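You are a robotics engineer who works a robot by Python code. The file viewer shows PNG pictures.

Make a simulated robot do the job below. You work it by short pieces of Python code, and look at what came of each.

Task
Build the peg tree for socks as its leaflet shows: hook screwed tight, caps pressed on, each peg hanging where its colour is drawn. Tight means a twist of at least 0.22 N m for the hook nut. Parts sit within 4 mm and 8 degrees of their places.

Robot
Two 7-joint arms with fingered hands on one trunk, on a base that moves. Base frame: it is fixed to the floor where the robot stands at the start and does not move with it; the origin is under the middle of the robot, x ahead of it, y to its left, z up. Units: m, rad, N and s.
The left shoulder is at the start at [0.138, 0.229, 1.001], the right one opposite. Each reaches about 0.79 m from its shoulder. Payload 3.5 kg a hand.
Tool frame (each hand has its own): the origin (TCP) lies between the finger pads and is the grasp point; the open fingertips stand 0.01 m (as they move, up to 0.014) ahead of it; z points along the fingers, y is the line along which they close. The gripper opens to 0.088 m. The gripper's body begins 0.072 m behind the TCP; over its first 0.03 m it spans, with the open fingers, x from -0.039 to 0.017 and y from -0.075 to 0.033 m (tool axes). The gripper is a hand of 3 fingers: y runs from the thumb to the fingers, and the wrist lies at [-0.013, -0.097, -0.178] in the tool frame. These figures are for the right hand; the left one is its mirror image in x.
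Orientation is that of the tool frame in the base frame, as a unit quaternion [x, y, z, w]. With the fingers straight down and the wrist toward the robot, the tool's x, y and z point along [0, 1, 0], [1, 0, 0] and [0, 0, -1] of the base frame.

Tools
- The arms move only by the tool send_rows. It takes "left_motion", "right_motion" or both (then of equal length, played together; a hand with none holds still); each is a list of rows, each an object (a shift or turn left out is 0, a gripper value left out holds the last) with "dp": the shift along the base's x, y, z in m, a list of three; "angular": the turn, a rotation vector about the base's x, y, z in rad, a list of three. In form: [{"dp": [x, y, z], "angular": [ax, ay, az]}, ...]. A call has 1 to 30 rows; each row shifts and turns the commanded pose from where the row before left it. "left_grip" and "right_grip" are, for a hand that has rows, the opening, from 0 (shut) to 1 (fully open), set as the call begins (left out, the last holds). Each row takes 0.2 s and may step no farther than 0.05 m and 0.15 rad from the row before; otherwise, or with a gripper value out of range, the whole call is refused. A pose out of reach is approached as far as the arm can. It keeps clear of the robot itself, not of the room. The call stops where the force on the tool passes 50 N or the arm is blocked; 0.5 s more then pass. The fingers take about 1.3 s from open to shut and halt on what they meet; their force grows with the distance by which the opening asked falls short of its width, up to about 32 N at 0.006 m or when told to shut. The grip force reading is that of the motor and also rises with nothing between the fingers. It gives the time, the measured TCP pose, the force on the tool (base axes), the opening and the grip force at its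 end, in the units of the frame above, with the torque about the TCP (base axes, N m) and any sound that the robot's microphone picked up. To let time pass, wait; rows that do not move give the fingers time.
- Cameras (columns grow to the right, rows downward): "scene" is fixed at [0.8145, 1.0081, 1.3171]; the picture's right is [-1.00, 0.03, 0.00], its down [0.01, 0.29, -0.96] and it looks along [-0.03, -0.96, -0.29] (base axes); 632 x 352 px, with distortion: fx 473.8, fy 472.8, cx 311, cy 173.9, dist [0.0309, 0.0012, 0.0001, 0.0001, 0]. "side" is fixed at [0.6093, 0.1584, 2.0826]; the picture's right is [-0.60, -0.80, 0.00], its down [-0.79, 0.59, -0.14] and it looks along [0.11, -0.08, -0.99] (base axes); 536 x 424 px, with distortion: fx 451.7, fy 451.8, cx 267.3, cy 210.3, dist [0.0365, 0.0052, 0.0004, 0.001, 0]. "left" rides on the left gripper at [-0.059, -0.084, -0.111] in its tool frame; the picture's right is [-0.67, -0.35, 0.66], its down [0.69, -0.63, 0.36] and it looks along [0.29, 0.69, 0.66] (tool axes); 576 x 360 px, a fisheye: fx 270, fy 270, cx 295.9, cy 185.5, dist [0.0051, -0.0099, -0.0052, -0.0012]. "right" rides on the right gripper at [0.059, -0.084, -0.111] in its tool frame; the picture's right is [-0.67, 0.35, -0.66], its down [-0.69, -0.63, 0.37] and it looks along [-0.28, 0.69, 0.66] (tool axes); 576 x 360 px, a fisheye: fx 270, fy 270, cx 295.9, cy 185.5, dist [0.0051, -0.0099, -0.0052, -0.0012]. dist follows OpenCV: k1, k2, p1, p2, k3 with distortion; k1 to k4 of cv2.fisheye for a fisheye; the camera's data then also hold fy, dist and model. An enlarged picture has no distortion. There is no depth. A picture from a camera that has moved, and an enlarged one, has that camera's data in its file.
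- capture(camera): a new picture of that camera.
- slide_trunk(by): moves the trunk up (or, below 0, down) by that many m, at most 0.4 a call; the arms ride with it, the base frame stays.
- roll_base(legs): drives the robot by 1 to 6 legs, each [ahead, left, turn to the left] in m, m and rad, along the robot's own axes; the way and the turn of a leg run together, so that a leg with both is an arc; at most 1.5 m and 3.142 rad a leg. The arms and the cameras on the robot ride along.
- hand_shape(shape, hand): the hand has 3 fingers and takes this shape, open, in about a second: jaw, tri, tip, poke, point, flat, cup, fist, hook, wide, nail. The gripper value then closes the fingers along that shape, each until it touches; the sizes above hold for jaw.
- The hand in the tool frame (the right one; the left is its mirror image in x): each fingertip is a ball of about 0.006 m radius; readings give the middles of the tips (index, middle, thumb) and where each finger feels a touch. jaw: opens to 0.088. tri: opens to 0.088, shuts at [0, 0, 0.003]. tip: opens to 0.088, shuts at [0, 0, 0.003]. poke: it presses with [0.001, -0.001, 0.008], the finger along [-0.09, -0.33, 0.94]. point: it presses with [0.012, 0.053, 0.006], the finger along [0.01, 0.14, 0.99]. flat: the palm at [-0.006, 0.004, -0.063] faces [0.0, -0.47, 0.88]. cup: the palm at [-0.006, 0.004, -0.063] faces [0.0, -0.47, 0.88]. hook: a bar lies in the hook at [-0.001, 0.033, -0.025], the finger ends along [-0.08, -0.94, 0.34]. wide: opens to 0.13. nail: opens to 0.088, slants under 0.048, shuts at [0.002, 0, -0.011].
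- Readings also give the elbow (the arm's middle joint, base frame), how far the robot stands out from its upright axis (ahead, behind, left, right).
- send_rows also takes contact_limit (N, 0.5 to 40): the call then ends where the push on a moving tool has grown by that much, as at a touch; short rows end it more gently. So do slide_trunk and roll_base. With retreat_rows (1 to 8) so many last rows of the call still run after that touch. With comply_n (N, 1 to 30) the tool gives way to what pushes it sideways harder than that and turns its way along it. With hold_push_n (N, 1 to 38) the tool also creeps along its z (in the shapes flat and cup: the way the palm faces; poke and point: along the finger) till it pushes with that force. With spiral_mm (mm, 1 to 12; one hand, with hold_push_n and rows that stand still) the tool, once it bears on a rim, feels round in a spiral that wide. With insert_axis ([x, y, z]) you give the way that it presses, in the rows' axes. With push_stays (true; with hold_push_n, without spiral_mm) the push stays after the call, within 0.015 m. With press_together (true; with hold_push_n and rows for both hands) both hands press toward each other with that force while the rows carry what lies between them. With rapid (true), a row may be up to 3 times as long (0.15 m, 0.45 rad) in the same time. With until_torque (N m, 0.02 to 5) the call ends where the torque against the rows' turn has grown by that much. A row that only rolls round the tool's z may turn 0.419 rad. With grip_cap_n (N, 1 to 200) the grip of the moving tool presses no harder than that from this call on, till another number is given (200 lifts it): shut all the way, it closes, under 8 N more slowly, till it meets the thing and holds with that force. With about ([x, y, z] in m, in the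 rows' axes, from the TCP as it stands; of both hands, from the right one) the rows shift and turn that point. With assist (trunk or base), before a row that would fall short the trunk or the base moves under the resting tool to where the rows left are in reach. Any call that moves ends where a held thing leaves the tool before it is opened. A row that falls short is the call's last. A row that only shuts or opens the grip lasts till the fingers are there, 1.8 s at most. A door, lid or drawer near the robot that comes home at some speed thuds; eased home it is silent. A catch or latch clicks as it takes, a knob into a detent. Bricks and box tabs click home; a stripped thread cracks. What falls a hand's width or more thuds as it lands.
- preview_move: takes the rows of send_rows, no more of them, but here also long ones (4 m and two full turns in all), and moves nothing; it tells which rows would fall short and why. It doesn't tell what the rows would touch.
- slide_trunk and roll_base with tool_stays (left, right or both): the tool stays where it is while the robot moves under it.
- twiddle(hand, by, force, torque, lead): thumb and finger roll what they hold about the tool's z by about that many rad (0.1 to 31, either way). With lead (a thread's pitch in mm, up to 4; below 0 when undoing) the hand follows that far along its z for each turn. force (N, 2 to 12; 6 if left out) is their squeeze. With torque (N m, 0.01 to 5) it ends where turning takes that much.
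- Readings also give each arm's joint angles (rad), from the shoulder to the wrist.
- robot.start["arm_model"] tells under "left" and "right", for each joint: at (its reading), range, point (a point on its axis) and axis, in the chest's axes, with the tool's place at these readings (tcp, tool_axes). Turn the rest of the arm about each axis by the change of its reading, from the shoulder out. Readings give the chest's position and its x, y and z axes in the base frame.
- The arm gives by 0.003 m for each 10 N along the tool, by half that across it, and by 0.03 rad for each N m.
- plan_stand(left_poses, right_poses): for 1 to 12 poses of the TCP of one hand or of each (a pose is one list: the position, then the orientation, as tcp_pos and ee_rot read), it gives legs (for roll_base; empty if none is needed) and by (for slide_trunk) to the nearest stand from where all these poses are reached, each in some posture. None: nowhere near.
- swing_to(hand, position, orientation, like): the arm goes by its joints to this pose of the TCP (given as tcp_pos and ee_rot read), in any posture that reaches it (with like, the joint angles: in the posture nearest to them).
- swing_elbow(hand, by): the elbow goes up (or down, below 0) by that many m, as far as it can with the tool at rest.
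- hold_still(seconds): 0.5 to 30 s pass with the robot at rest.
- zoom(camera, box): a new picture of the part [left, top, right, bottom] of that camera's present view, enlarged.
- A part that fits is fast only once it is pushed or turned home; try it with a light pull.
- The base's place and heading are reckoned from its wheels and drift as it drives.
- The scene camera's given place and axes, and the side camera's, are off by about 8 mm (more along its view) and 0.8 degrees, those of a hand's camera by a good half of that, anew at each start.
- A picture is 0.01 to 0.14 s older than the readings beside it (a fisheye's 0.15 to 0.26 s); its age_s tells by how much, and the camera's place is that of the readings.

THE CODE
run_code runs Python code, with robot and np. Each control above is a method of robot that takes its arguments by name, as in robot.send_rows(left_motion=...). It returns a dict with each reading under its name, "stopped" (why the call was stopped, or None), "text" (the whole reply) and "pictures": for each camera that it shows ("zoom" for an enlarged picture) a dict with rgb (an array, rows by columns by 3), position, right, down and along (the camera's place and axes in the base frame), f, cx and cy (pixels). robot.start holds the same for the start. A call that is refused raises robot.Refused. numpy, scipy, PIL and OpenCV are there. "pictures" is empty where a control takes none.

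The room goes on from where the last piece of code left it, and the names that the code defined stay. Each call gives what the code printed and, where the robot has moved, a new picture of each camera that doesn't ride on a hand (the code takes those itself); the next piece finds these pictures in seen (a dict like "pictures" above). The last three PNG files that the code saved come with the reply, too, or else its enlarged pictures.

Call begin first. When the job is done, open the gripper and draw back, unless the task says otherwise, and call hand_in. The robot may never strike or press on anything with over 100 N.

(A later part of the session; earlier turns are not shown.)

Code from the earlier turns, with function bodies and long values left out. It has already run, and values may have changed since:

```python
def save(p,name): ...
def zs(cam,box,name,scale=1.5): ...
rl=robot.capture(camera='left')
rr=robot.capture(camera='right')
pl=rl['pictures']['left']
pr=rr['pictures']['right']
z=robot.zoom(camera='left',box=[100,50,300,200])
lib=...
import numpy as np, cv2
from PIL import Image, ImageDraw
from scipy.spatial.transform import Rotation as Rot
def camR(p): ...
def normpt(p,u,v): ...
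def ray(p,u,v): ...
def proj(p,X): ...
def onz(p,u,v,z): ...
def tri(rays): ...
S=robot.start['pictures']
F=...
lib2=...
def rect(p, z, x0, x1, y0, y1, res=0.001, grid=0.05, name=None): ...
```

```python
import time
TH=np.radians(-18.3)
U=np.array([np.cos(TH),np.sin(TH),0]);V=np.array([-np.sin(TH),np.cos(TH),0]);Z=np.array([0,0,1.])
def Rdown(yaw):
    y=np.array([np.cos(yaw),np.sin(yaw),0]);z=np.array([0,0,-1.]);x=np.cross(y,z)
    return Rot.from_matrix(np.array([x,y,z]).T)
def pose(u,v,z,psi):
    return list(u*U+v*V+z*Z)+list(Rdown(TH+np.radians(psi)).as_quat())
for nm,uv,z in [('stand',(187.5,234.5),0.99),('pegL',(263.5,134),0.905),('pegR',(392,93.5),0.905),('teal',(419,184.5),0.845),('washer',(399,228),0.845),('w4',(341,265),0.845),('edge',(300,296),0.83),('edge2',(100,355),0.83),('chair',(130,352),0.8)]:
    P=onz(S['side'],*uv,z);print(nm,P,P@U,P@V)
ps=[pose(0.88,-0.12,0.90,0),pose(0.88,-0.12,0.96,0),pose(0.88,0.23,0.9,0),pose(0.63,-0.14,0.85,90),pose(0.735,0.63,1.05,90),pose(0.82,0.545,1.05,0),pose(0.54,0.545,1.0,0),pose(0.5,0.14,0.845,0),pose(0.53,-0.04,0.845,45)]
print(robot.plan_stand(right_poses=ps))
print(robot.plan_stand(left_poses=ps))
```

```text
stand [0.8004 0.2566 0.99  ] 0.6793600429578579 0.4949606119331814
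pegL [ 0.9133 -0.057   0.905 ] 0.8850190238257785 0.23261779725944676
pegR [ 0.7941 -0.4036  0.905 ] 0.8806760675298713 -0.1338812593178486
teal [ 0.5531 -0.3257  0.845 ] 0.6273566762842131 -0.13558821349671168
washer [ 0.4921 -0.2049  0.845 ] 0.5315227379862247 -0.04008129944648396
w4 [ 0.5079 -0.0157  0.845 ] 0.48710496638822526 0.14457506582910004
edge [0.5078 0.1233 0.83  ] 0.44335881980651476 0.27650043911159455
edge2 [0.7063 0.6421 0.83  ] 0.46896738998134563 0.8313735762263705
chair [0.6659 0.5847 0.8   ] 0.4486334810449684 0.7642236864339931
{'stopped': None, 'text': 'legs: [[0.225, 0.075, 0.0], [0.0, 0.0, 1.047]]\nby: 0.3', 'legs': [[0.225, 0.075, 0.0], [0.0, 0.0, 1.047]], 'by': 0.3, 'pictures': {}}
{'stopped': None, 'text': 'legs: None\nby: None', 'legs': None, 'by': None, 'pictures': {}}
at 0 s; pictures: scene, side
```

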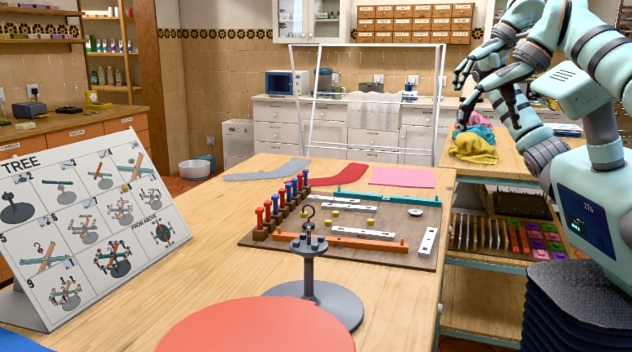

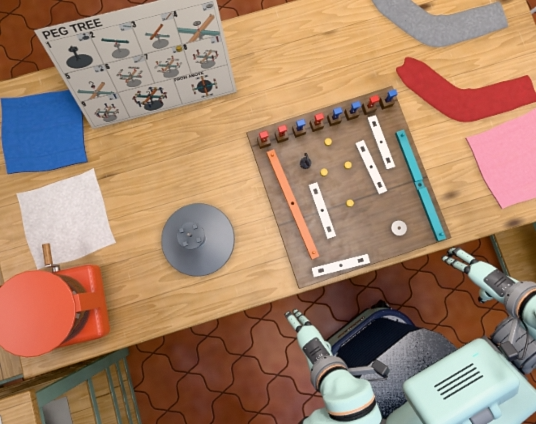

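```python
TR=[(0,np.array(robot.start['chest position']),np.array(robot.start['chest axes']))]
for i in range(3):
    r=robot.slide_trunk(by=0.08)
    TR.append((0.08*(i+1),np.array(r['chest position']),np.array(r['chest axes'])))
    print(r['chest position'],r['chest axes'][0],r['trunk travel left (down, up)'],r['right_tcp_pos'],r['stands out'])
print(r['text'])
```

```text
[0.0431, -0.0002, 1.0757] [0.9725, 0.0, -0.2327] [-0.159, 0.296] [0.3808, -0.1454, 1.2824] [0.532, 0.232, 0.466, 0.462]
[0.0102, -0.0001, 1.1619] [0.9919, 0.0, -0.1267] [-0.239, 0.216] [0.3783, -0.1452, 1.3628] [0.531, 0.23, 0.46, 0.46]
[-0.0132, 0.0, 1.2429] [0.9986, 0.0, -0.0525] [-0.319, 0.136] [0.3782, -0.1454, 1.4425] [0.53, 0.23, 0.454, 0.457]
clock: 4.6
left_tcp_pos: [0.4668, 0.1572, 1.403]
left_ee_rot: [0.706, 0.708, -0.001, -0.001]
left_force: [-0.1, -0.7, 0.8]
left_ft_torque: [0.0, 0.02, -0.02]
left_grip_width: 0.0876
left_gripper_force: 0.0
left_shape: jaw
left_fingertips: [[-0.0055, 0.0491, 0.002], [0.0093, 0.0497, 0.003], [-0.0002, -0.05, 0.0008]]
left_joint angles: [2.295, 1.15, -1.438, 1.588, 2.347, -1.885, 1.55]
left_elbow: [0.2151, 0.3843, 1.4683]
right_tcp_pos: [0.3782, -0.1454, 1.4425]
right_ee_rot: [0.707, 0.707, -0.001, 0.002]
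right_force: [-0.2, 0.4, -0.1]
right_ft_torque: [-0.02, -0.02, 0.01]
right_grip_width: 0.0875
right_gripper_force: 0.0
right_shape: jaw
right_fingertips: [[0.0054, 0.0494, 0.0021], [-0.0097, 0.0499, 0.003], [0.0003, -0.0504, 0.001]]
right_joint angles: [2.505, 1.215, -1.45, 1.719, -1.932, 2.049, -2.772]
right_elbow: [0.1686, -0.391, 1.4946]
trunk travel left (down, up): [-0.319, 0.136]
robot x, y, heading: [-0.0022, -0.0028, 0.006]
stands out: [0.53, 0.23, 0.454, 0.457]
chest position: [-0.0132, 0.0, 1.2429]
chest axes: [[0.9986, 0.0, -0.0525], [0.0, 1.0, 0.0], [0.0525, 0.0, 0.9986]]
at 5 s; pictures: scene, side
```

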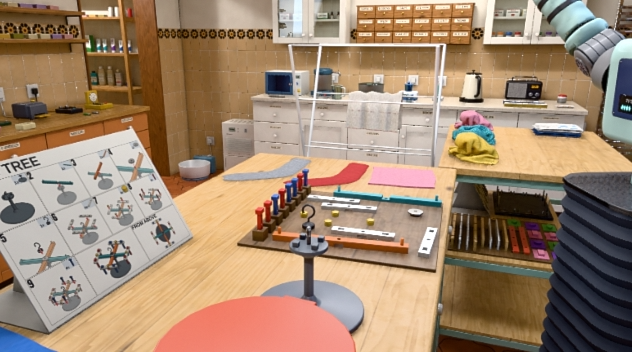

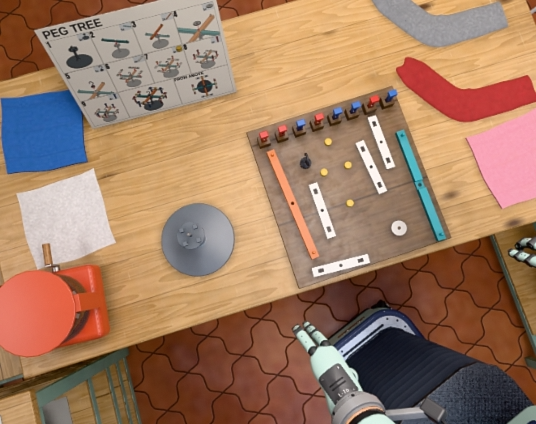

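```python
lib3='''
from scipy.optimize import least_squares
AM=robot.start['arm_model']
def fk_chest(hand,q,full=False):
    m=AM[hand];R=np.eye(3);t=np.zeros(3);pts=[];axs=[]
    for i in range(7):
        a=np.array(m['axis'][i]);a=a/np.linalg.norm(a);p=np.array(m['point'][i])
        pts.append(R@p+t);axs.append(R@a)
        Ri=Rot.from_rotvec(a*(q[i]-m['at'][i])).as_matrix()
        t=R@(p-Ri@p)+t;R=R@Ri
    P=R@np.array(m['tcp'])+t;A=R@np.array(m['tool_axes']).T
    return (P,A,np.array(pts),np.array(axs)) if full else (P,A)
def ik(hand,P,A,q0,iters=60):
    lo,hi=np.array(AM[hand]['range']).T;lo=lo+0.06;hi=hi-0.06
    q=np.clip(np.array(q0,float),lo,hi)
    for _ in range(iters):
        p,a,pts,axs=fk_chest(hand,q,True)
        e=np.r_[P-p,0.25*Rot.from_matrix(A@a.T).as_rotvec()]
        if np.linalg.norm(e)<3e-4: break
        J=np.vstack([np.cross(axs,p-pts).T,0.25*axs.T])
        free=np.ones(7,bool)
        for k in range(3):
            Jf=J*free
            dq=Jf.T@np.linalg.solve(Jf@Jf.T+1e-4*np.eye(6),e)
            bad=((q<=lo+1e-9)&(dq<0))|((q>=hi-1e-9)&(dq>0))
            if not (bad&free).any(): break
            free&=~bad
        dq*=min(1,0.35/max(abs(dq).max(),1e-9))
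        q=np.clip(q+dq,lo,hi)
    return q,np.linalg.norm(e)
'''
open('lib.py','a').write(lib3);exec(lib3)
C=np.array(r['chest axes']).T;cp=np.array(r['chest position'])
P,A=fk_chest('right',r['right_joint angles']);print(C@P+cp,C@A)
for h in('right',):
    for q in [r['right_joint angles']]:
        P,A,pts,axs=fk_chest(h,q,True);print(pts@C.T+cp)
zs('side',[300,270,536,424],'a.png',2)
rl=robot.capture(camera='left');rr=robot.capture(camera='right')
def big(p,name,s=2):
    im=Image.fromarray(np.asarray(p['rgb']).astype(np.uint8));im.resize((int(im.width*s),int(im.height*s)),Image.LANCZOS).save(name)
big(rl['pictures']['left'],'b.png');big(rr['pictures']['right'],'c.png')
```

```text
[ 0.3723 -0.1453  1.4445] [[ 0.0007  0.9999  0.0056]
 [ 1.     -0.0007 -0.0027]
 [-0.0026  0.0056 -0.9999]]
[[ 0.0226 -0.173   1.2411]
 [ 0.036  -0.2298  1.2748]
 [ 0.0718 -0.2852  1.3367]
 [ 0.1666 -0.3915  1.4946]
 [ 0.21   -0.3262  1.5499]
 [ 0.2745 -0.1574  1.6218]
 [ 0.3078 -0.1576  1.5781]]
at 5 s; pictures: a.png, b.png, c.png
```

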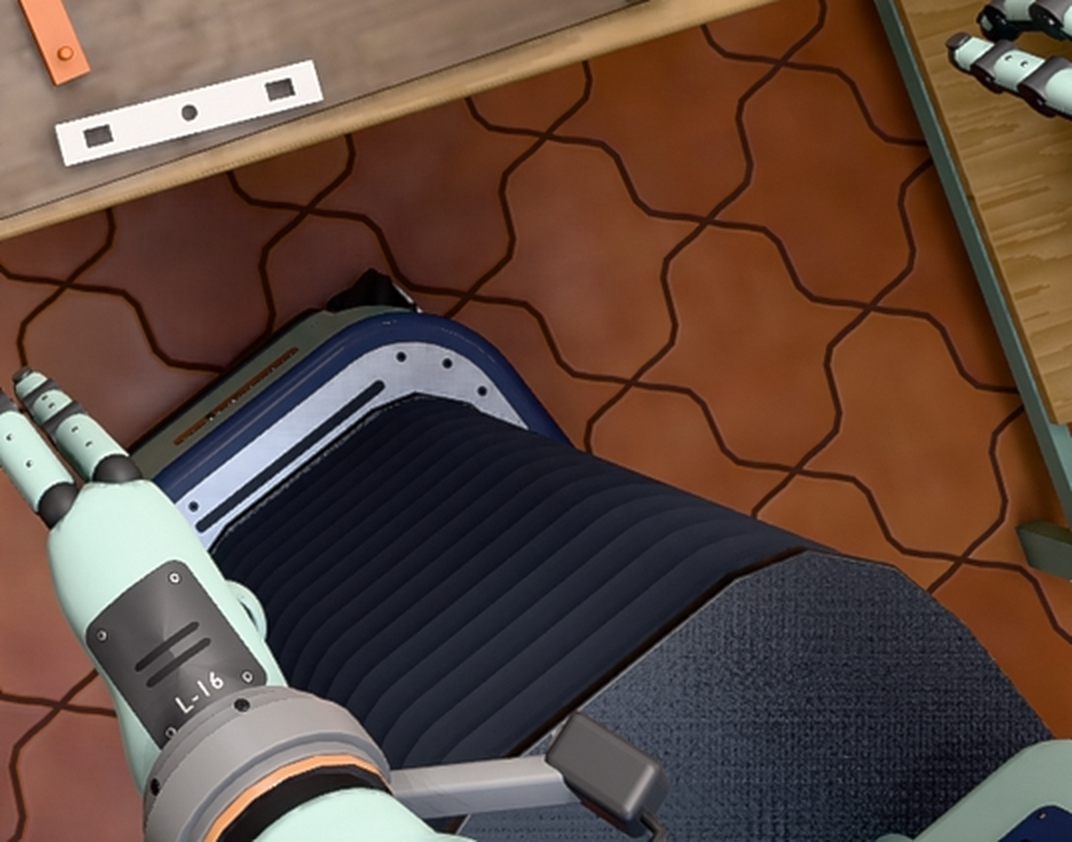

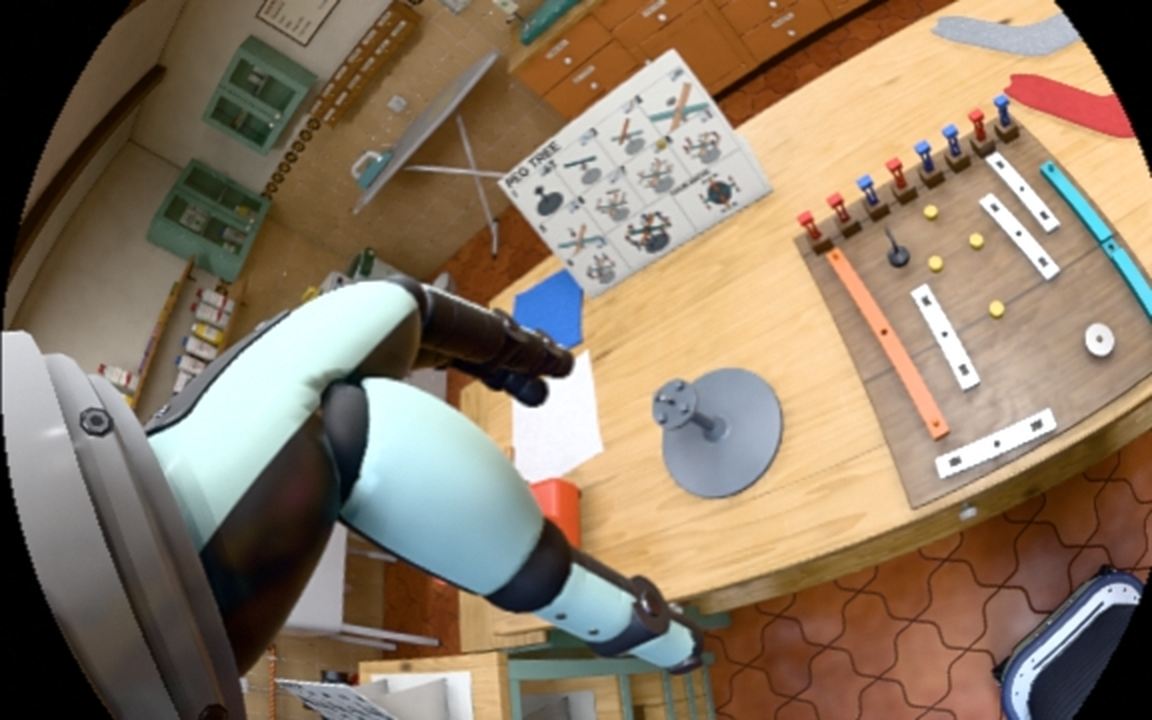

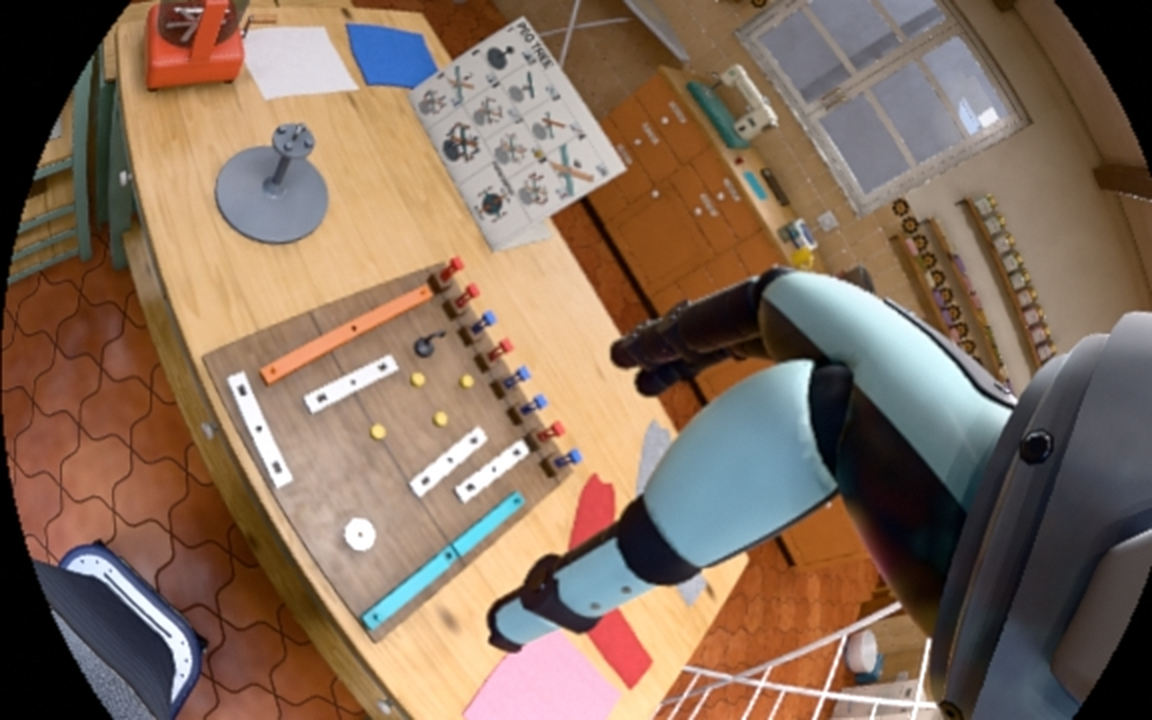

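```python
pl=rl['pictures']['left'];pr=rr['pictures']['right']
ps=robot.zoom(camera='side',box=[300,270,536,424])['pictures']['zoom']
print('wheel corner',tri([ray(ps,372/2,272/2),ray(pr,205/2,645/2)]))
for z in (0.1,0.2,0.3): print(z,onz(ps,372/2,272/2,z),onz(ps,400/2,318/2,z),onz(ps,530/2,400/2,z),onz(ps,170/2,475/2,z),onz(ps,420/2,395/2,z),onz(pr,50,543/2,z))
for z in (0.95,1.0,1.05): print(z,onz(ps,810/2,552/2,z),onz(ps,730/2,580/2,z),onz(ps,900/2,570/2,z))
print('knob',tri([ray(pl,967/2,513/2),ray(pr,208/2,430/2)]))
K=tri([ray(pl,967/2,513/2),ray(pr,208/2,430/2)])[0];print(K@U,K@V)
K=tri([ray(pl,915/2,507/2),ray(pr,204/2,356/2)]);print(K,K[0]@U,K[0]@V)
sc=seen['scene']
zs('scene',[500,60,632,352],'a.png',1.5)
```

```text
wheel corner (array([ 0.1947, -0.1944, -0.0756]), [0.002357165362671578, 0.0023571653626716293])
0.1 [ 0.2272 -0.1639  0.1   ] [ 0.1787 -0.1583  0.1   ] [ 0.0485 -0.2078  0.1   ] [0.1958 0.1006 0.1   ] [ 0.1132 -0.1291  0.1   ] [0.214  0.1702 0.1   ]
0.2 [ 0.2465 -0.1476  0.2   ] [ 0.2005 -0.1423  0.2   ] [ 0.0768 -0.1893  0.2   ] [0.2166 0.1036 0.2   ] [ 0.1382 -0.1146  0.2   ] [0.2194 0.1526 0.2   ]
0.3 [ 0.2657 -0.1314  0.3   ] [ 0.2222 -0.1264  0.3   ] [ 0.1051 -0.1708  0.3   ] [0.2375 0.1065 0.3   ] [ 0.1633 -0.1001  0.3   ] [0.2248 0.135  0.3   ]
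0.95 [ 0.1408 -0.1188  0.95  ] [ 0.1552 -0.0761  0.95  ] [ 0.1056 -0.1505  0.95  ]
1.0 [ 0.1615 -0.1065  1.    ] [ 0.1752 -0.0657  1.    ] [ 0.1278 -0.1369  1.    ]
1.05 [ 0.1822 -0.0943  1.05  ] [ 0.1953 -0.0554  1.05  ] [ 0.1501 -0.1232  1.05  ]
knob (array([0.5022, 0.0527, 0.6772]), [0.00269211776128257, 0.00269211776128247])
0.46023466982593586 0.20768808471501832
(array([0.5326, 0.1051, 0.8307]), [0.0033634110250568127, 0.0033634110250568695]) 0.47267298676878 0.2670046124491108
at 5 s; pictures: a.png
```

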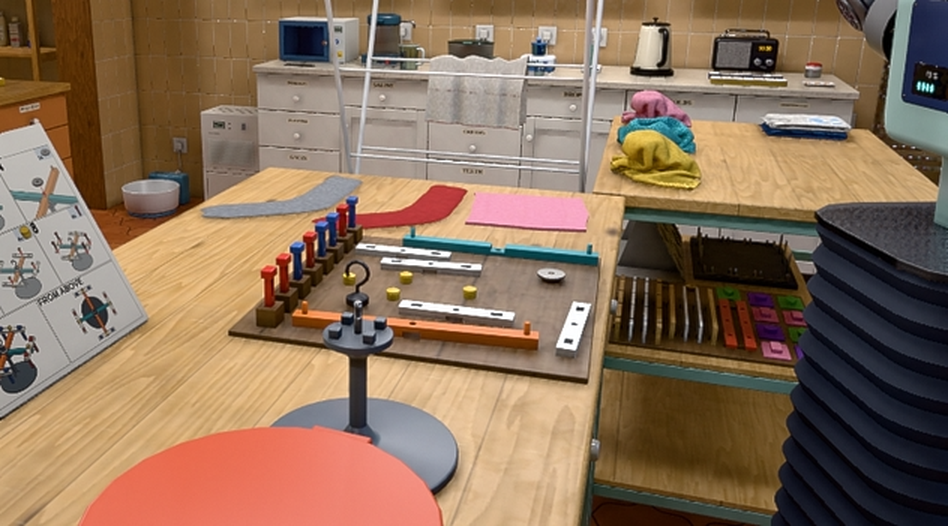

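```python
need={'teal':(0.665,-0.136,0.845,90),'tealm':(0.665,-0.136,0.845,-90),'orange':(0.72,0.21,0.845,90),'washer':(0.53,-0.04,0.845,0),'w4':(0.487,0.145,0.84,0),'w1':(0.78,-0.08,0.84,90),
'pegR':(0.88,-0.134,0.90,0),'pegRup':(0.88,-0.134,0.95,0),'pegL':(0.88,0.233,0.90,0),
'ctr0':(0.68,0.495,1.03,0),'ctr90':(0.68,0.495,1.03,90),'ctr45':(0.68,0.495,1.03,45),
'farL':(0.735,0.64,1.05,90),'farL2':(0.625,0.64,1.05,90),'farU':(0.825,0.55,1.05,0),'farU2':(0.825,0.44,1.05,0),'near':(0.535,0.55,1.05,0),'near2':(0.535,0.44,0.98,0),'R':(0.625,0.35,0.98,90)}
rng=np.random.default_rng(0)
q_start=np.array(r['right_joint angles'])
def chest_at(bu,bv,hd,tr):
    Rb=Rot.from_rotvec([0,0,TH+np.radians(hd)]).as_matrix()
    _,cp,ca=TR[tr];return bu*U+bv*V+Rb@cp,Rb@ca.T
def feas(hand,st,ps,seeds):
    cp,C=chest_at(*st);P=C.T@(np.array(ps[:3])-cp);A=C.T@Rot.from_quat(ps[3:]).as_matrix()
    best=(9,None)
    for s in seeds:
        q,e=ik(hand,P,A,s,40)
        if e<best[0]:best=(e,q)
        if e<1e-3:break
    return best
seeds=[q_start,np.array([2.0,0.8,-1.0,0.9,-1.9,1.8,-2.0]),np.array([1.5,0.4,-0.5,0.9,0,0,0])]
t=time.time()
for st in [(0.19,0.40,0,0),(0.19,0.40,0,1),(0.17,0.35,15,0),(0.17,0.35,15,1),(0.155,0.3,30,0),(0.155,0.3,30,1),(0.15,0.27,45,0),(0.15,0.27,45,1)]:
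    res={k:feas('right',st,pose(*v),seeds) for k,v in need.items()}
    print(st,{k:round(e,3) for k,(e,q) in res.items() if e>1e-3},round(time.time()-t))
for k,(e,q) in res.items(): print(k,np.round(q,2))
```

```text
(0.19, 0.4, 0, 0) {'w4': np.float64(0.114), 'farL': np.float64(0.021)} 2
(0.19, 0.4, 0, 1) {'w4': np.float64(0.084), 'w1': np.float64(0.024), 'farL': np.float64(0.019)} 3
(0.17, 0.35, 15, 0) {'washer': np.float64(0.019), 'w4': np.float64(0.145)} 4
(0.17, 0.35, 15, 1) {'washer': np.float64(0.008), 'w4': np.float64(0.118)} 6
(0.155, 0.3, 30, 0) {'washer': np.float64(0.029), 'w4': np.float64(0.168)} 7
(0.155, 0.3, 30, 1) {'washer': np.float64(0.03), 'w4': np.float64(0.147)} 8
(0.15, 0.27, 45, 0) {'tealm': np.float64(0.08), 'w4': np.float64(0.139)} 9
(0.15, 0.27, 45, 1) {'washer': np.float64(0.026), 'w4': np.float64(0.16)} 10
teal [ 0.37  2.13 -2.    1.35 -2.03 -1.7  -2.31]
tealm [ 0.92  2.49 -1.84  2.1  -2.15  1.08 -1.01]
orange [-0.21  2.48 -0.63  2.   -2.15 -0.76 -2.2 ]
washer [-1.09  0.05  1.17  2.45  1.68 -1.25  0.32]
w4 [-1.09  1.21 -0.57  2.45 -0.92 -1.43  2.94]
w1 [ 0.3   2.   -1.55  1.07 -2.22 -1.65 -1.92]
pegR [-0.3   1.1   1.19  1.26  1.52 -1.61  0.38]
pegRup [-0.27  1.18  1.28  1.24  1.56 -1.78  0.44]
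pegL [ 1.91  1.9  -1.95  1.85 -2.34  1.15 -2.11]
ctr0 [ 2.23  1.19 -1.68  1.93 -2.39  2.02 -1.9 ]
ctr90 [ 1.58  1.44 -0.96  1.86  2.16 -1.35  0.44]
ctr45 [ 2.03  1.43 -1.47  2.05 -2.18  1.48 -2.44]
farL [ 1.86  0.93 -1.2   1.09  2.21 -1.4   0.19]
farL2 [ 1.77  0.93 -0.99  1.52  1.99 -1.5   0.66]
farU [ 2.12  1.01 -1.68  1.21 -2.32  1.78 -2.28]
farU2 [ 2.15  1.38 -1.69  1.63 -2.36  1.8  -2.25]
near [ 2.37  0.83 -1.6   1.9  -2.26  2.21 -1.68]
near2 [ 2.24  1.07 -1.59  2.41 -2.33  2.2  -1.39]
R [ 0.97  2.12 -0.66  2.35  2.35 -0.81  0.  ]
at 5 s; pictures: none, as the robot has not moved
```

```python
r=robot.slide_trunk(by=-0.12)
r=robot.roll_base(legs=[[0,0,-0.0636],[0.0,0.295,0],[0.19,0,0]])
print(r['text'])
rl=robot.capture(camera='left');rr=robot.capture(camera='right')
big(rl['pictures']['left'],'b.png');big(rr['pictures']['right'],'c.png')
```

```text
clock: 10.9
left_tcp_pos: [0.6818, 0.403, 1.2834]
left_ee_rot: [0.731, 0.682, 0.001, 0.0]
left_force: [-0.8, 0.7, -0.7]
left_ft_torque: [0.0, 0.01, 0.01]
left_grip_width: 0.0876
left_gripper_force: 0.0
left_shape: jaw
left_fingertips: [[-0.0055, 0.0491, 0.002], [0.0093, 0.0497, 0.003], [-0.0002, -0.05, 0.0008]]
left_joint angles: [2.48, 1.232, -1.426, 1.698, 2.429, -1.981, 1.667]
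left_elbow: [0.4694, 0.66, 1.3448]
right_tcp_pos: [0.5743, 0.1069, 1.3241]
right_ee_rot: [0.731, 0.682, -0.001, -0.001]
right_force: [-0.6, 0.2, 0.4]
right_ft_torque: [-0.02, -0.02, -0.01]
right_grip_width: 0.0875
right_gripper_force: 0.1
right_shape: jaw
right_fingertips: [[0.0054, 0.0494, 0.0021], [-0.0097, 0.0499, 0.003], [0.0003, -0.0504, 0.001]]
right_joint angles: [2.69, 1.267, -1.419, 1.782, -1.957, 2.173, -2.779]
right_elbow: [0.3741, -0.1305, 1.3688]
trunk travel left (down, up): [-0.199, 0.256]
robot x, y, heading: [0.2044, 0.2775, -0.073]
stands out: [0.53, 0.241, 0.463, 0.461]
chest position: [0.2326, 0.277, 1.1188]
chest axes: [[0.9819, -0.0689, -0.1763], [0.07, 0.9975, -0.0001], [0.1759, -0.0123, 0.9843]]
at 11 s; pictures: scene, side, b.png, c.png
```

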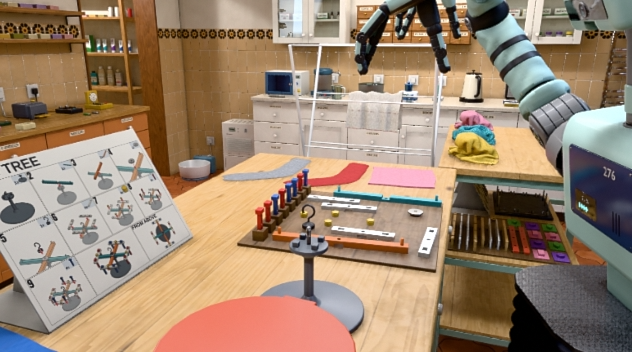

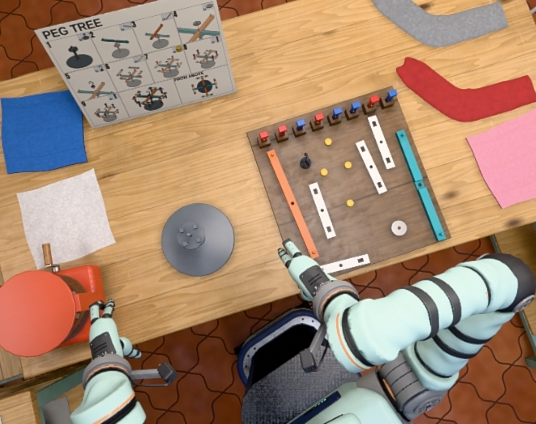

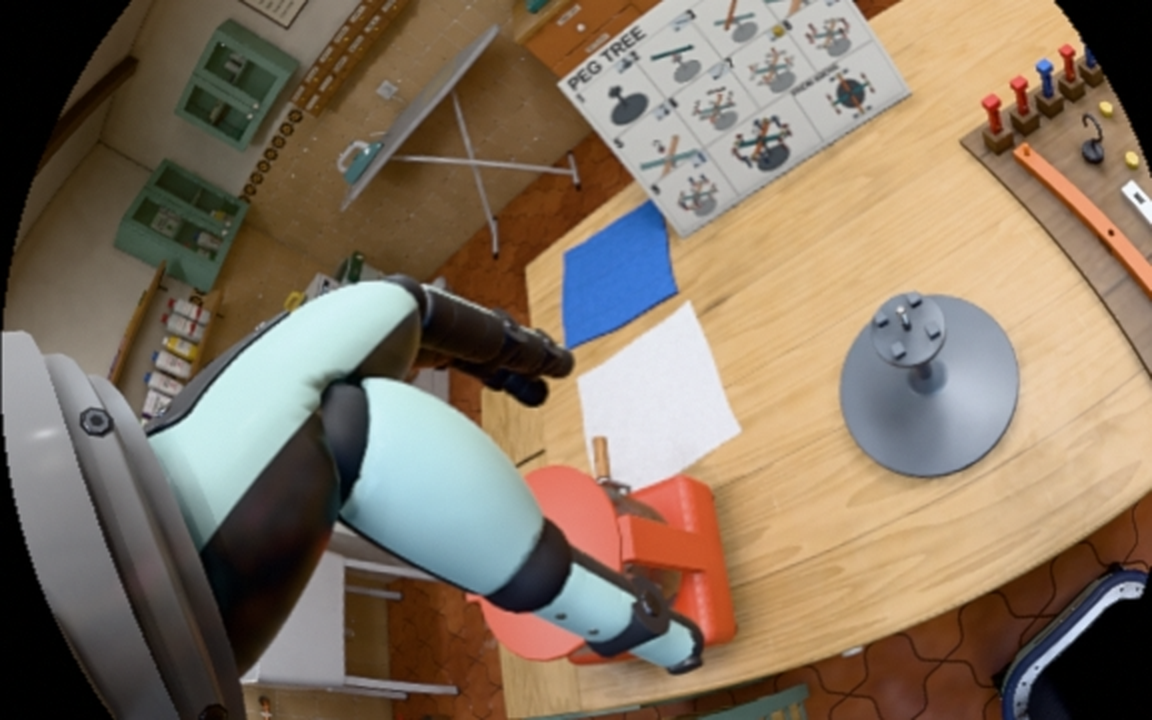

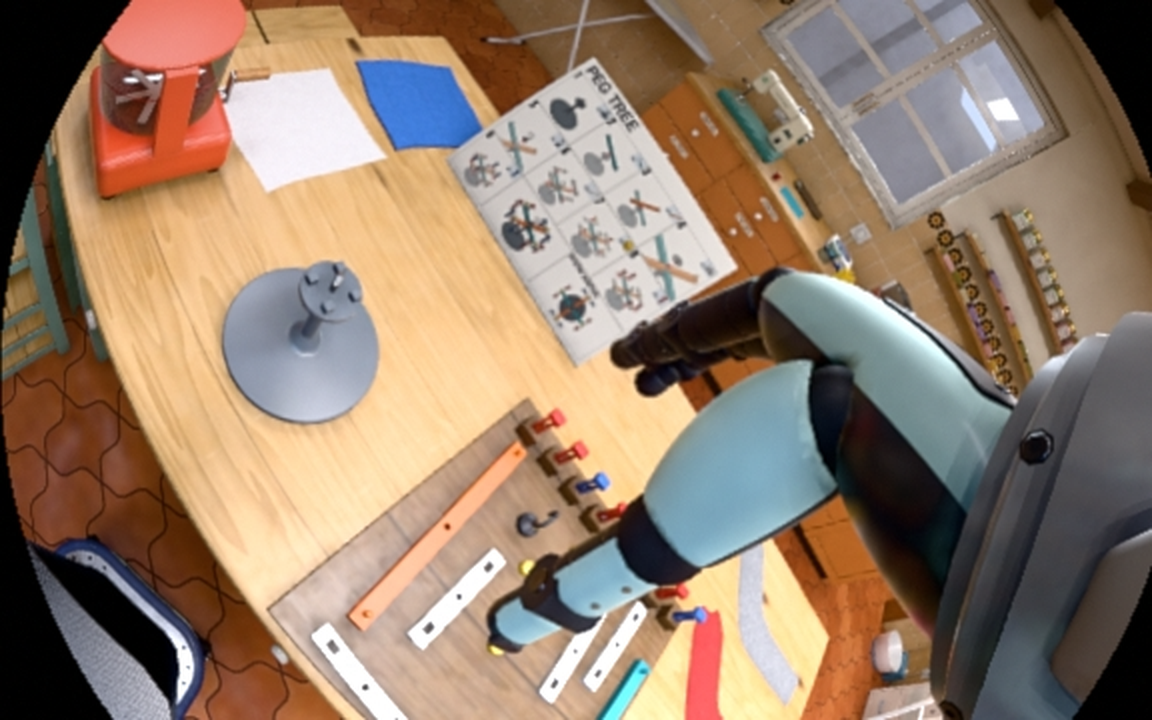

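```python
r=robot.roll_base(legs=[[0.06,0.005,0.0]])
print(r['stopped'],r['robot x, y, heading'])
lib4='''
ST={}
def upd(r):
    for k,v in r.items():
        if k not in('pictures',): ST[k]=v
    return r
def tcp(h): return np.array(ST[h+'_tcp_pos'],float)
def rot(h): return Rot.from_quat(ST[h+'_ee_rot'])
def W(u,v,z): return u*U+v*V+z*Z
def uvz(P): P=np.array(P);return np.stack([P@U,P@V,P@Z],-1)
def RD(psi): return Rdown(TH+np.radians(psi))
def psi_of(R): y=R.as_matrix()[:,1];return np.degrees(np.arctan2(y@V,y@U))
CMD={}
def mkrows(P0,R0,P,R,step=0.03,astep=0.12,nmin=1):
    dp=np.array(P)-P0;rv=(R*R0.inv()).as_rotvec()
    n=int(max(nmin,np.ceil(np.linalg.norm(dp)/step-1e-9),np.ceil(np.linalg.norm(rv)/astep-1e-9)))
    return [{'dp':list(map(float,dp/n)),'angular':list(map(float,rv/n))} for _ in range(n)]
def brief(h,r=None):
    s=ST
    print(h,'uvz',np.round(uvz(tcp(h)),4),'psi %.2f'%psi_of(rot(h)),'tilt %.2f'%np.degrees(np.arccos(-rot(h).as_matrix()[2,2].clip(-1,1))),'F',np.round(uvz(s[h+'_force']),1),'T',np.round(uvz(s[h+'_ft_torque']),2),'w',s[h+'_grip_width'],'gf',s[h+'_gripper_force'],'stop:',s.get('stopped'))
    if r is not None:
        std=('clock','left_','right_','trunk travel','robot x','stands out','chest')
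        ex=[l for l in r['text'].split(chr(10)) if not l.startswith(std) or 'touch' in l or 'mean' in l]
        if ex: print('   >>',' | '.join(ex))
def send(h,rows,grip=None,quiet=False,**kw):
    a={h+'_motion':rows}
    if grip is not None: a[h+'_grip']=float(grip)
    r=upd(robot.send_rows(**a,**kw))
    if not quiet: brief(h,r)
    return r
def prev(h,P,R=None):
    R=rot(h) if R is None else R
    r=robot.preview_move(**{h+'_motion':mkrows(tcp(h),rot(h),P,R,0.05,0.15)[:30] if False else [{'dp':list(map(float,np.array(P)-tcp(h))),'angular':list(map(float,(R*rot(h).inv()).as_rotvec()))}]})
    return r['text']
def go(h,P,R=None,step=0.035,astep=0.12,grip=None,quiet=False,**kw):
    R=rot(h) if R is None else R
    rows=mkrows(tcp(h),rot(h),P,R,step,astep)
    for i in range(0,len(rows),30):
        r=send(h,rows[i:i+30],grip=grip,quiet=True,**kw)
        if r['stopped']: break
    if not quiet: brief(h,r)
    return r
def still(n=1): return [{'dp':[0,0,0]} for _ in range(n)]
'''
open('lib.py','a').write(lib4);exec(lib4)
upd(r);brief('left',r);brief('right',r)
print(prev('right',W(0.68,0.25,1.10),RD(0)))
print(prev('right',W(0.68,0.25,1.10),RD(90)))
print(prev('right',W(0.68,0.0,1.05),RD(-90)))
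```

```text
None [0.2677, 0.2784, -0.069]
left uvz [0.582  0.6173 1.2831] psi 14.41 tilt 0.26 F [ 0.1  0.6 -0.3] T [-0.03 -0.02 -0.02] w 0.0876 gf 0.1 stop: None
right uvz [0.5711 0.3019 1.3229] psi 14.33 tilt 0.36 F [ 0.4  0.3 -0.1] T [-0.05  0.02  0.  ] w 0.0875 gf 0.1 stop: None
every row is in reach
right fingertips at the last pose, as now bent (base frame): [[0.768, 0.014, 1.1], [0.765, 0.0, 1.099], [0.673, 0.04, 1.101]]
right hand would fall short: row 1 (row 1: joint 7 at its end (1 is at the shoulder); short by 0.165 m and 0.855 rad; another posture of the arm reaches the last pose; with assist the robot looks for a place from which the rows are in reach)
right fingertips at the last pose, as now bent (base frame): [[0.731, 0.073, 1.1], [0.744, 0.069, 1.099], [0.704, -0.023, 1.101]]
every row is in reach
right fingertips at the last pose, as now bent (base frame): [[0.631, -0.261, 1.05], [0.617, -0.257, 1.049], [0.657, -0.165, 1.051]]
at 12 s; pictures: scene, side
```

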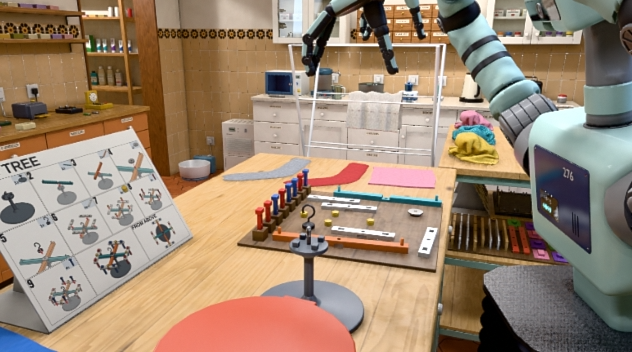

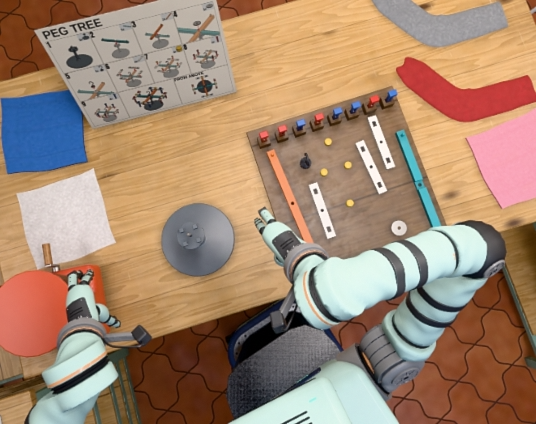

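```python
VIEWS=[]
def zoomp(cam,box):
    return robot.zoom(camera=cam,box=[int(round(b)) for b in box])['pictures']['zoom']
def collect(h,tag=''):
    boxes=[[170,50,300,180],[160,170,290,300],[70,120,200,250]]
    if h=='left': boxes=[[592-b[2],b[1],592-b[0],b[3]] for b in boxes]
    f=robot.capture(camera=h)['pictures'][h]
    zs_=[zoomp(h,b) for b in boxes]
    VIEWS.append(dict(cam=h,full=f,zooms=zs_,tcp=tcp(h),rot=rot(h),tag=tag,q=ST[h+'_joint angles']))
    return VIEWS[-1]
def sheet(ps,name,cols=3,w=None):
    ims=[Image.fromarray(np.asarray(p['rgb']).astype(np.uint8)) if isinstance(p,dict) else p for p in ps]
    if w: ims=[i.resize((w,int(i.height*w/i.width)),Image.LANCZOS) for i in ims]
    cw=max(i.width for i in ims);ch=max(i.height for i in ims);rows=(len(ims)+cols-1)//cols
    o=Image.new('RGB',(cw*min(cols,len(ims)),ch*rows))
    for k,i in enumerate(ims):o.paste(i,((k%cols)*cw,(k//cols)*ch))
    o.save(name)
go('right',W(0.62,0.25,1.10),RD(10));v=collect('right')
go('right',W(0.68,0.05,1.02),RD(-10));v=collect('right')
sheet([v['full']]+v['zooms'],'a.png',2)
go('right',W(0.70,0.10,1.0),RD(-50));v=collect('right')
go('right',W(0.68,0.0,1.0),RD(-90));v=collect('right')
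sheet([v['full']]+v['zooms'],'b.png',2)
print(ST['right_joint angles'],ST['right_elbow'],ST['trunk travel left (down, up)'])
```

```text
right uvz [0.6178 0.2498 1.1039] psi 10.27 tilt 0.23 F [ 0.6  0.6 -0.3] T [-0.   -0.03  0.  ] w 0.0875 gf 0.0 stop: None
   >> right joints allow a turn about the tool's z of: [5.934, -0.524]
right uvz [0.6796 0.0486 1.0196] psi -10.36 tilt 0.57 F [ 0.1 -0.2  0.1] T [0.01 0.   0.02] w 0.0875 gf 0.1 stop: None
   >> right joints allow a turn about the tool's z of: [5.585, -0.524]
right uvz [0.6994 0.1029 0.9997] psi -50.13 tilt 0.67 F [0.3 0.1 0.2] T [-0.02  0.   -0.01] w 0.0875 gf 0.0 stop: None
   >> right joints allow a turn about the tool's z of: [5.236, -1.222]
right uvz [ 0.6812 -0.0026  0.9988] psi -89.89 tilt 0.69 F [-0.5 -0.2  0.3] T [-0.01 -0.01  0.  ] w 0.0875 gf 0.0 stop: None
   >> right joints allow a turn about the tool's z of: [4.363, -1.745]
[1.951, 1.726, -1.794, 2.004, -2.604, 2.351, -1.62] [0.4022, -0.2367, 1.2323] [-0.198, 0.256]
at 20 s; pictures: scene, side, a.png, b.png
```

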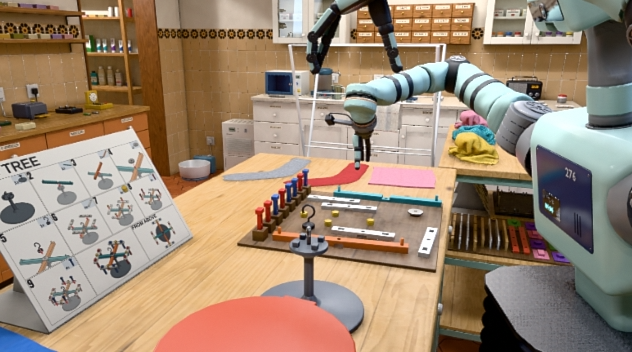

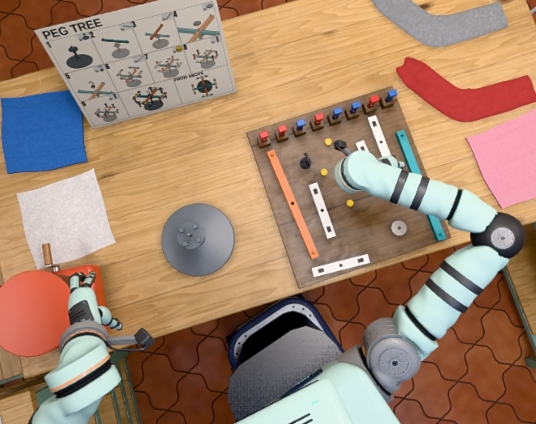

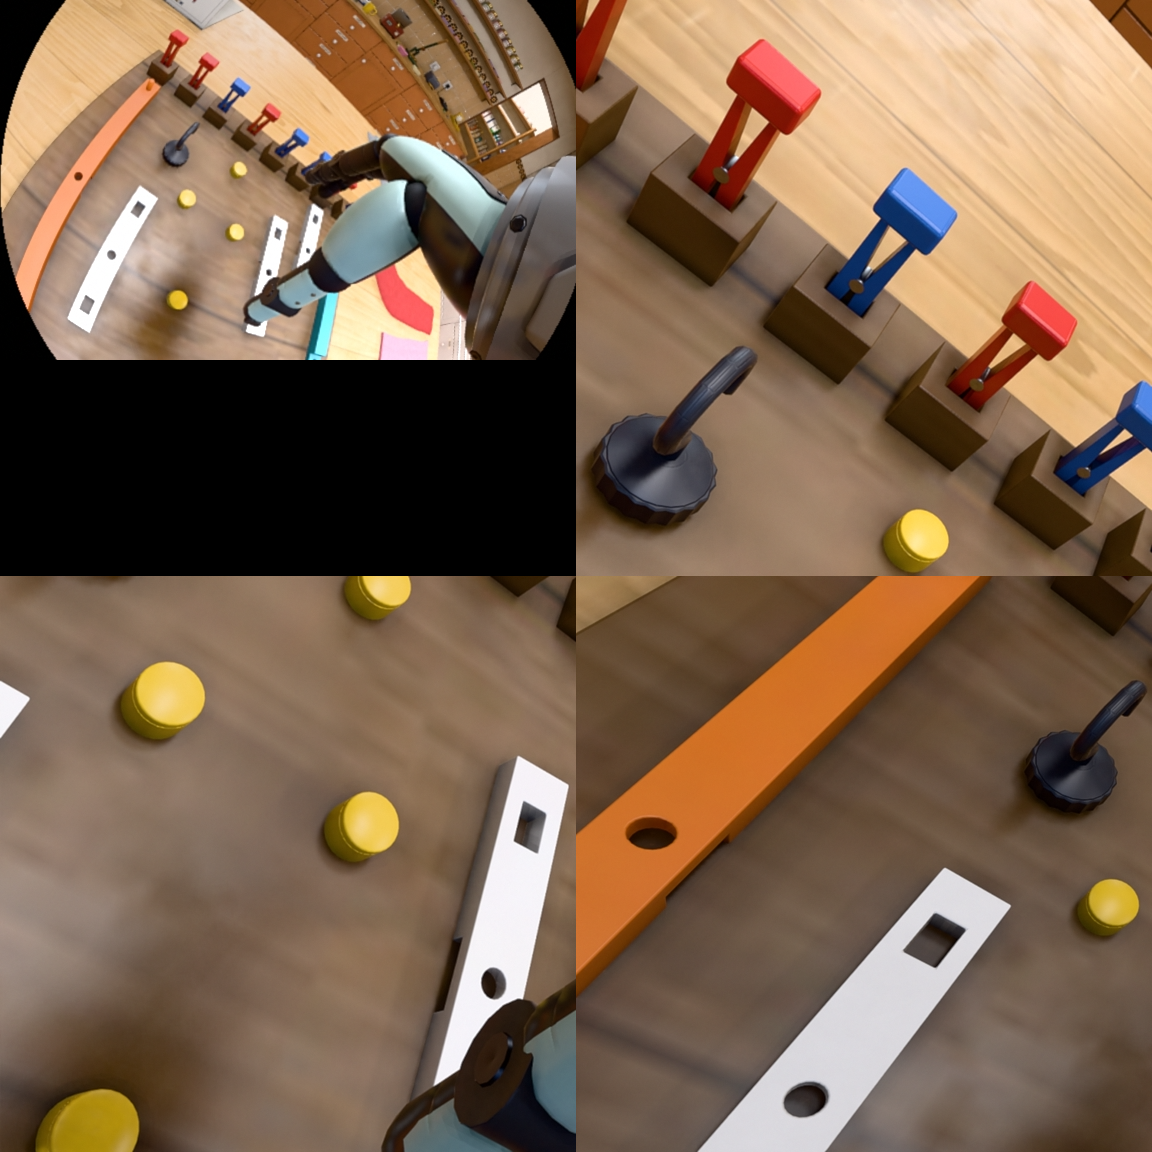

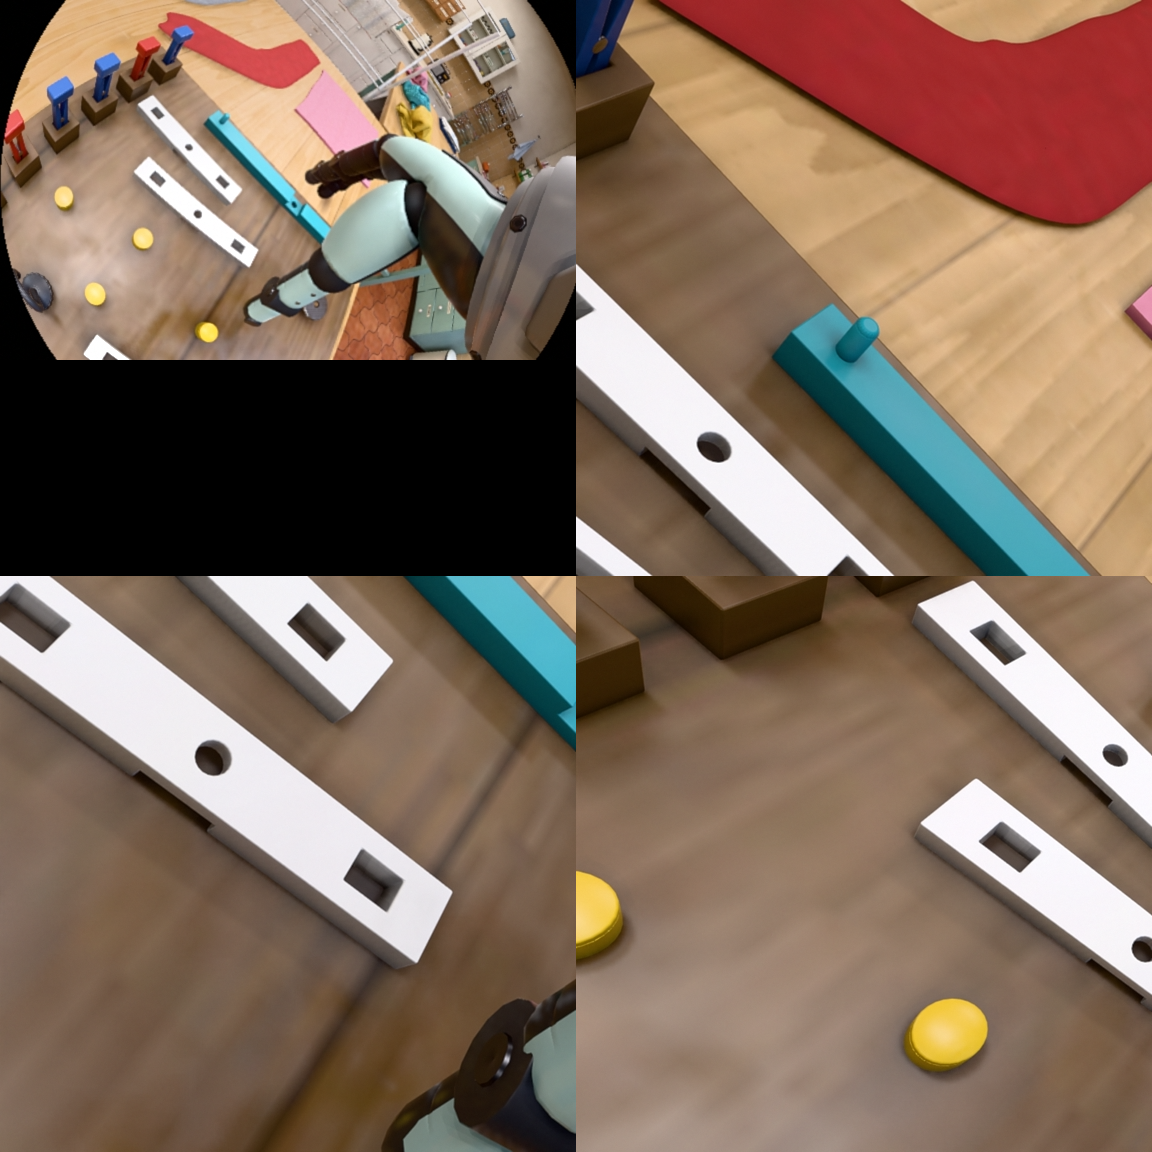

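```python
lib5='''
def rectuv(p,c,z,hu,hv=None,res=0.0001):
    # top view in table axes: up=+u, left=+v ; c=(u,v)
    hv=hu if hv is None else hv
    us=c[0]+hu-res*np.arange(int(round(2*hu/res))+1);vs=c[1]+hv-res*np.arange(int(round(2*hv/res))+1)
    Vv,Uu=np.meshgrid(vs,us)
    P=Uu.reshape(-1,1)*U+Vv.reshape(-1,1)*V+z*Z
    uv=proj(p,P).astype(np.float32)
    im=cv2.remap(np.asarray(p['rgb']).astype(np.uint8),uv[:,0].reshape(Uu.shape),uv[:,1].reshape(Uu.shape),cv2.INTER_LINEAR)
    return im,(lambda x,y:np.array([c[0]+hu-res*y,c[1]+hv-res*x,z]))
def topmask(im,kind):
    f=cv2.GaussianBlur(im,(0,0),1).astype(float);R,G,B=f[...,0],f[...,1],f[...,2]
    if kind=='white':
        g=f.min(2);cand=(g>0.72*f.max(2))
        if cand.sum()<50: return np.zeros(g.shape,bool)
        top=np.percentile(g[cand],90);return (g>0.86*top)&cand
    if kind=='orange':
        cand=(R>1.45*G)&(R>2.2*B)
        if cand.sum()<50: return cand
        top=np.percentile(R[cand],70);return cand&(R>0.88*top)
    if kind=='teal':
        cand=(G>1.4*R)&(B>1.4*R)
        if cand.sum()<50: return cand
        top=np.percentile(G[cand],70);return cand&(G>0.8*top)
def find_hole(p,c,kind,area,half=0.022,res=0.0001,maxd=0.016):
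    im,f=rectuv(p,c[:2],c[2],half,res=res)
    m=topmask(im,kind)
    n,lab,st,cen=cv2.connectedComponentsWithStats((~m).astype(np.uint8),connectivity=4)
    best=None
    for i in range(1,n):
        x,y,w,h,a=st[i]
        if x==0 or y==0 or x+w>=m.shape[1] or y+h>=m.shape[0]: continue
        cs,_=cv2.findContours((lab==i).astype(np.uint8),cv2.RETR_EXTERNAL,cv2.CHAIN_APPROX_NONE)
        hull=cv2.convexHull(cs[0]);M=cv2.moments(hull)
        A=M['m00']*res*res*1e6
        if not(0.7*area<A<1.35*area): continue
        q=f(M['m10']/M['m00'],M['m01']/M['m00']);d=np.linalg.norm(q-c)
        if d<maxd and(best is None or d<best[0]):best=(d,q,A,hull)
    return (None if best is None else best[1:]),im
def zoom_at(cam,pf,P,half=0.02,minpx=48):
    P=np.array(P);uv=proj(pf,P);d=np.linalg.norm(P-pf['position'])
    H,Wd=pf['rgb'].shape[:2]
    s=max(minpx,half/d*pf['f']*1.1)
    if not(0<uv[0]<Wd and 0<uv[1]<H): return None
    b=[max(0,uv[0]-s),max(0,uv[1]-s),min(Wd,uv[0]+s),min(H,uv[1]+s)]
    return robot.zoom(camera=cam,box=[int(round(x)) for x in b])['pictures']['zoom']
'''
open('lib.py','a').write(lib5);exec(lib5)
ims=[]
for v in VIEWS[1:]:
    im,f=rectuv(v['full'],(0.68,0.05),0.845,0.24,0.24,0.0008);ims.append(Image.fromarray(im))
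sheet(ims,'a.png',3)
LM0={}
pc=dict(position=S['side']['position'],right=S['side']['right'],down=S['side']['down'],along=S['side']['along'],f=887.,cx=107.,cy=255.)
for k,uv in {'w3a':(201,216),'w3':(214,254),'w3b':(227,292),'w4a':(212,372),'w4':(251,362),'w4b':(290,352),'w2a':(294,134),'w2':(310,169),'w2b':(327,204),'w1a':(316,86),'w1':(330,121),'w1b':(344,157),'or':(156,241),'te':(405,205)}.items():
    LM0[k]=uvz(onz(pc,*uv,0.847));print(k,LM0[k])
```

```text
w3a [0.7032 0.1426 0.847 ]
w3 [0.6461 0.1433 0.847 ]
w3b [0.5897 0.1441 0.847 ]
w4a [0.4918 0.2011 0.847 ]
w4 [0.4876 0.1454 0.847 ]
w4b [0.4833 0.0895 0.847 ]
w2a [ 0.7733 -0.0236  0.847 ]
w2 [ 0.7178 -0.0274  0.847 ]
w2b [ 0.6625 -0.0325  0.847 ]
w1a [ 0.8302 -0.0785  0.847 ]
w1 [ 0.7748 -0.0793  0.847 ]
w1b [ 0.7188 -0.0796  0.847 ]
or [0.6896 0.2146 0.847 ]
te [ 0.6258 -0.1368  0.847 ]
at 20 s; pictures: a.png
```

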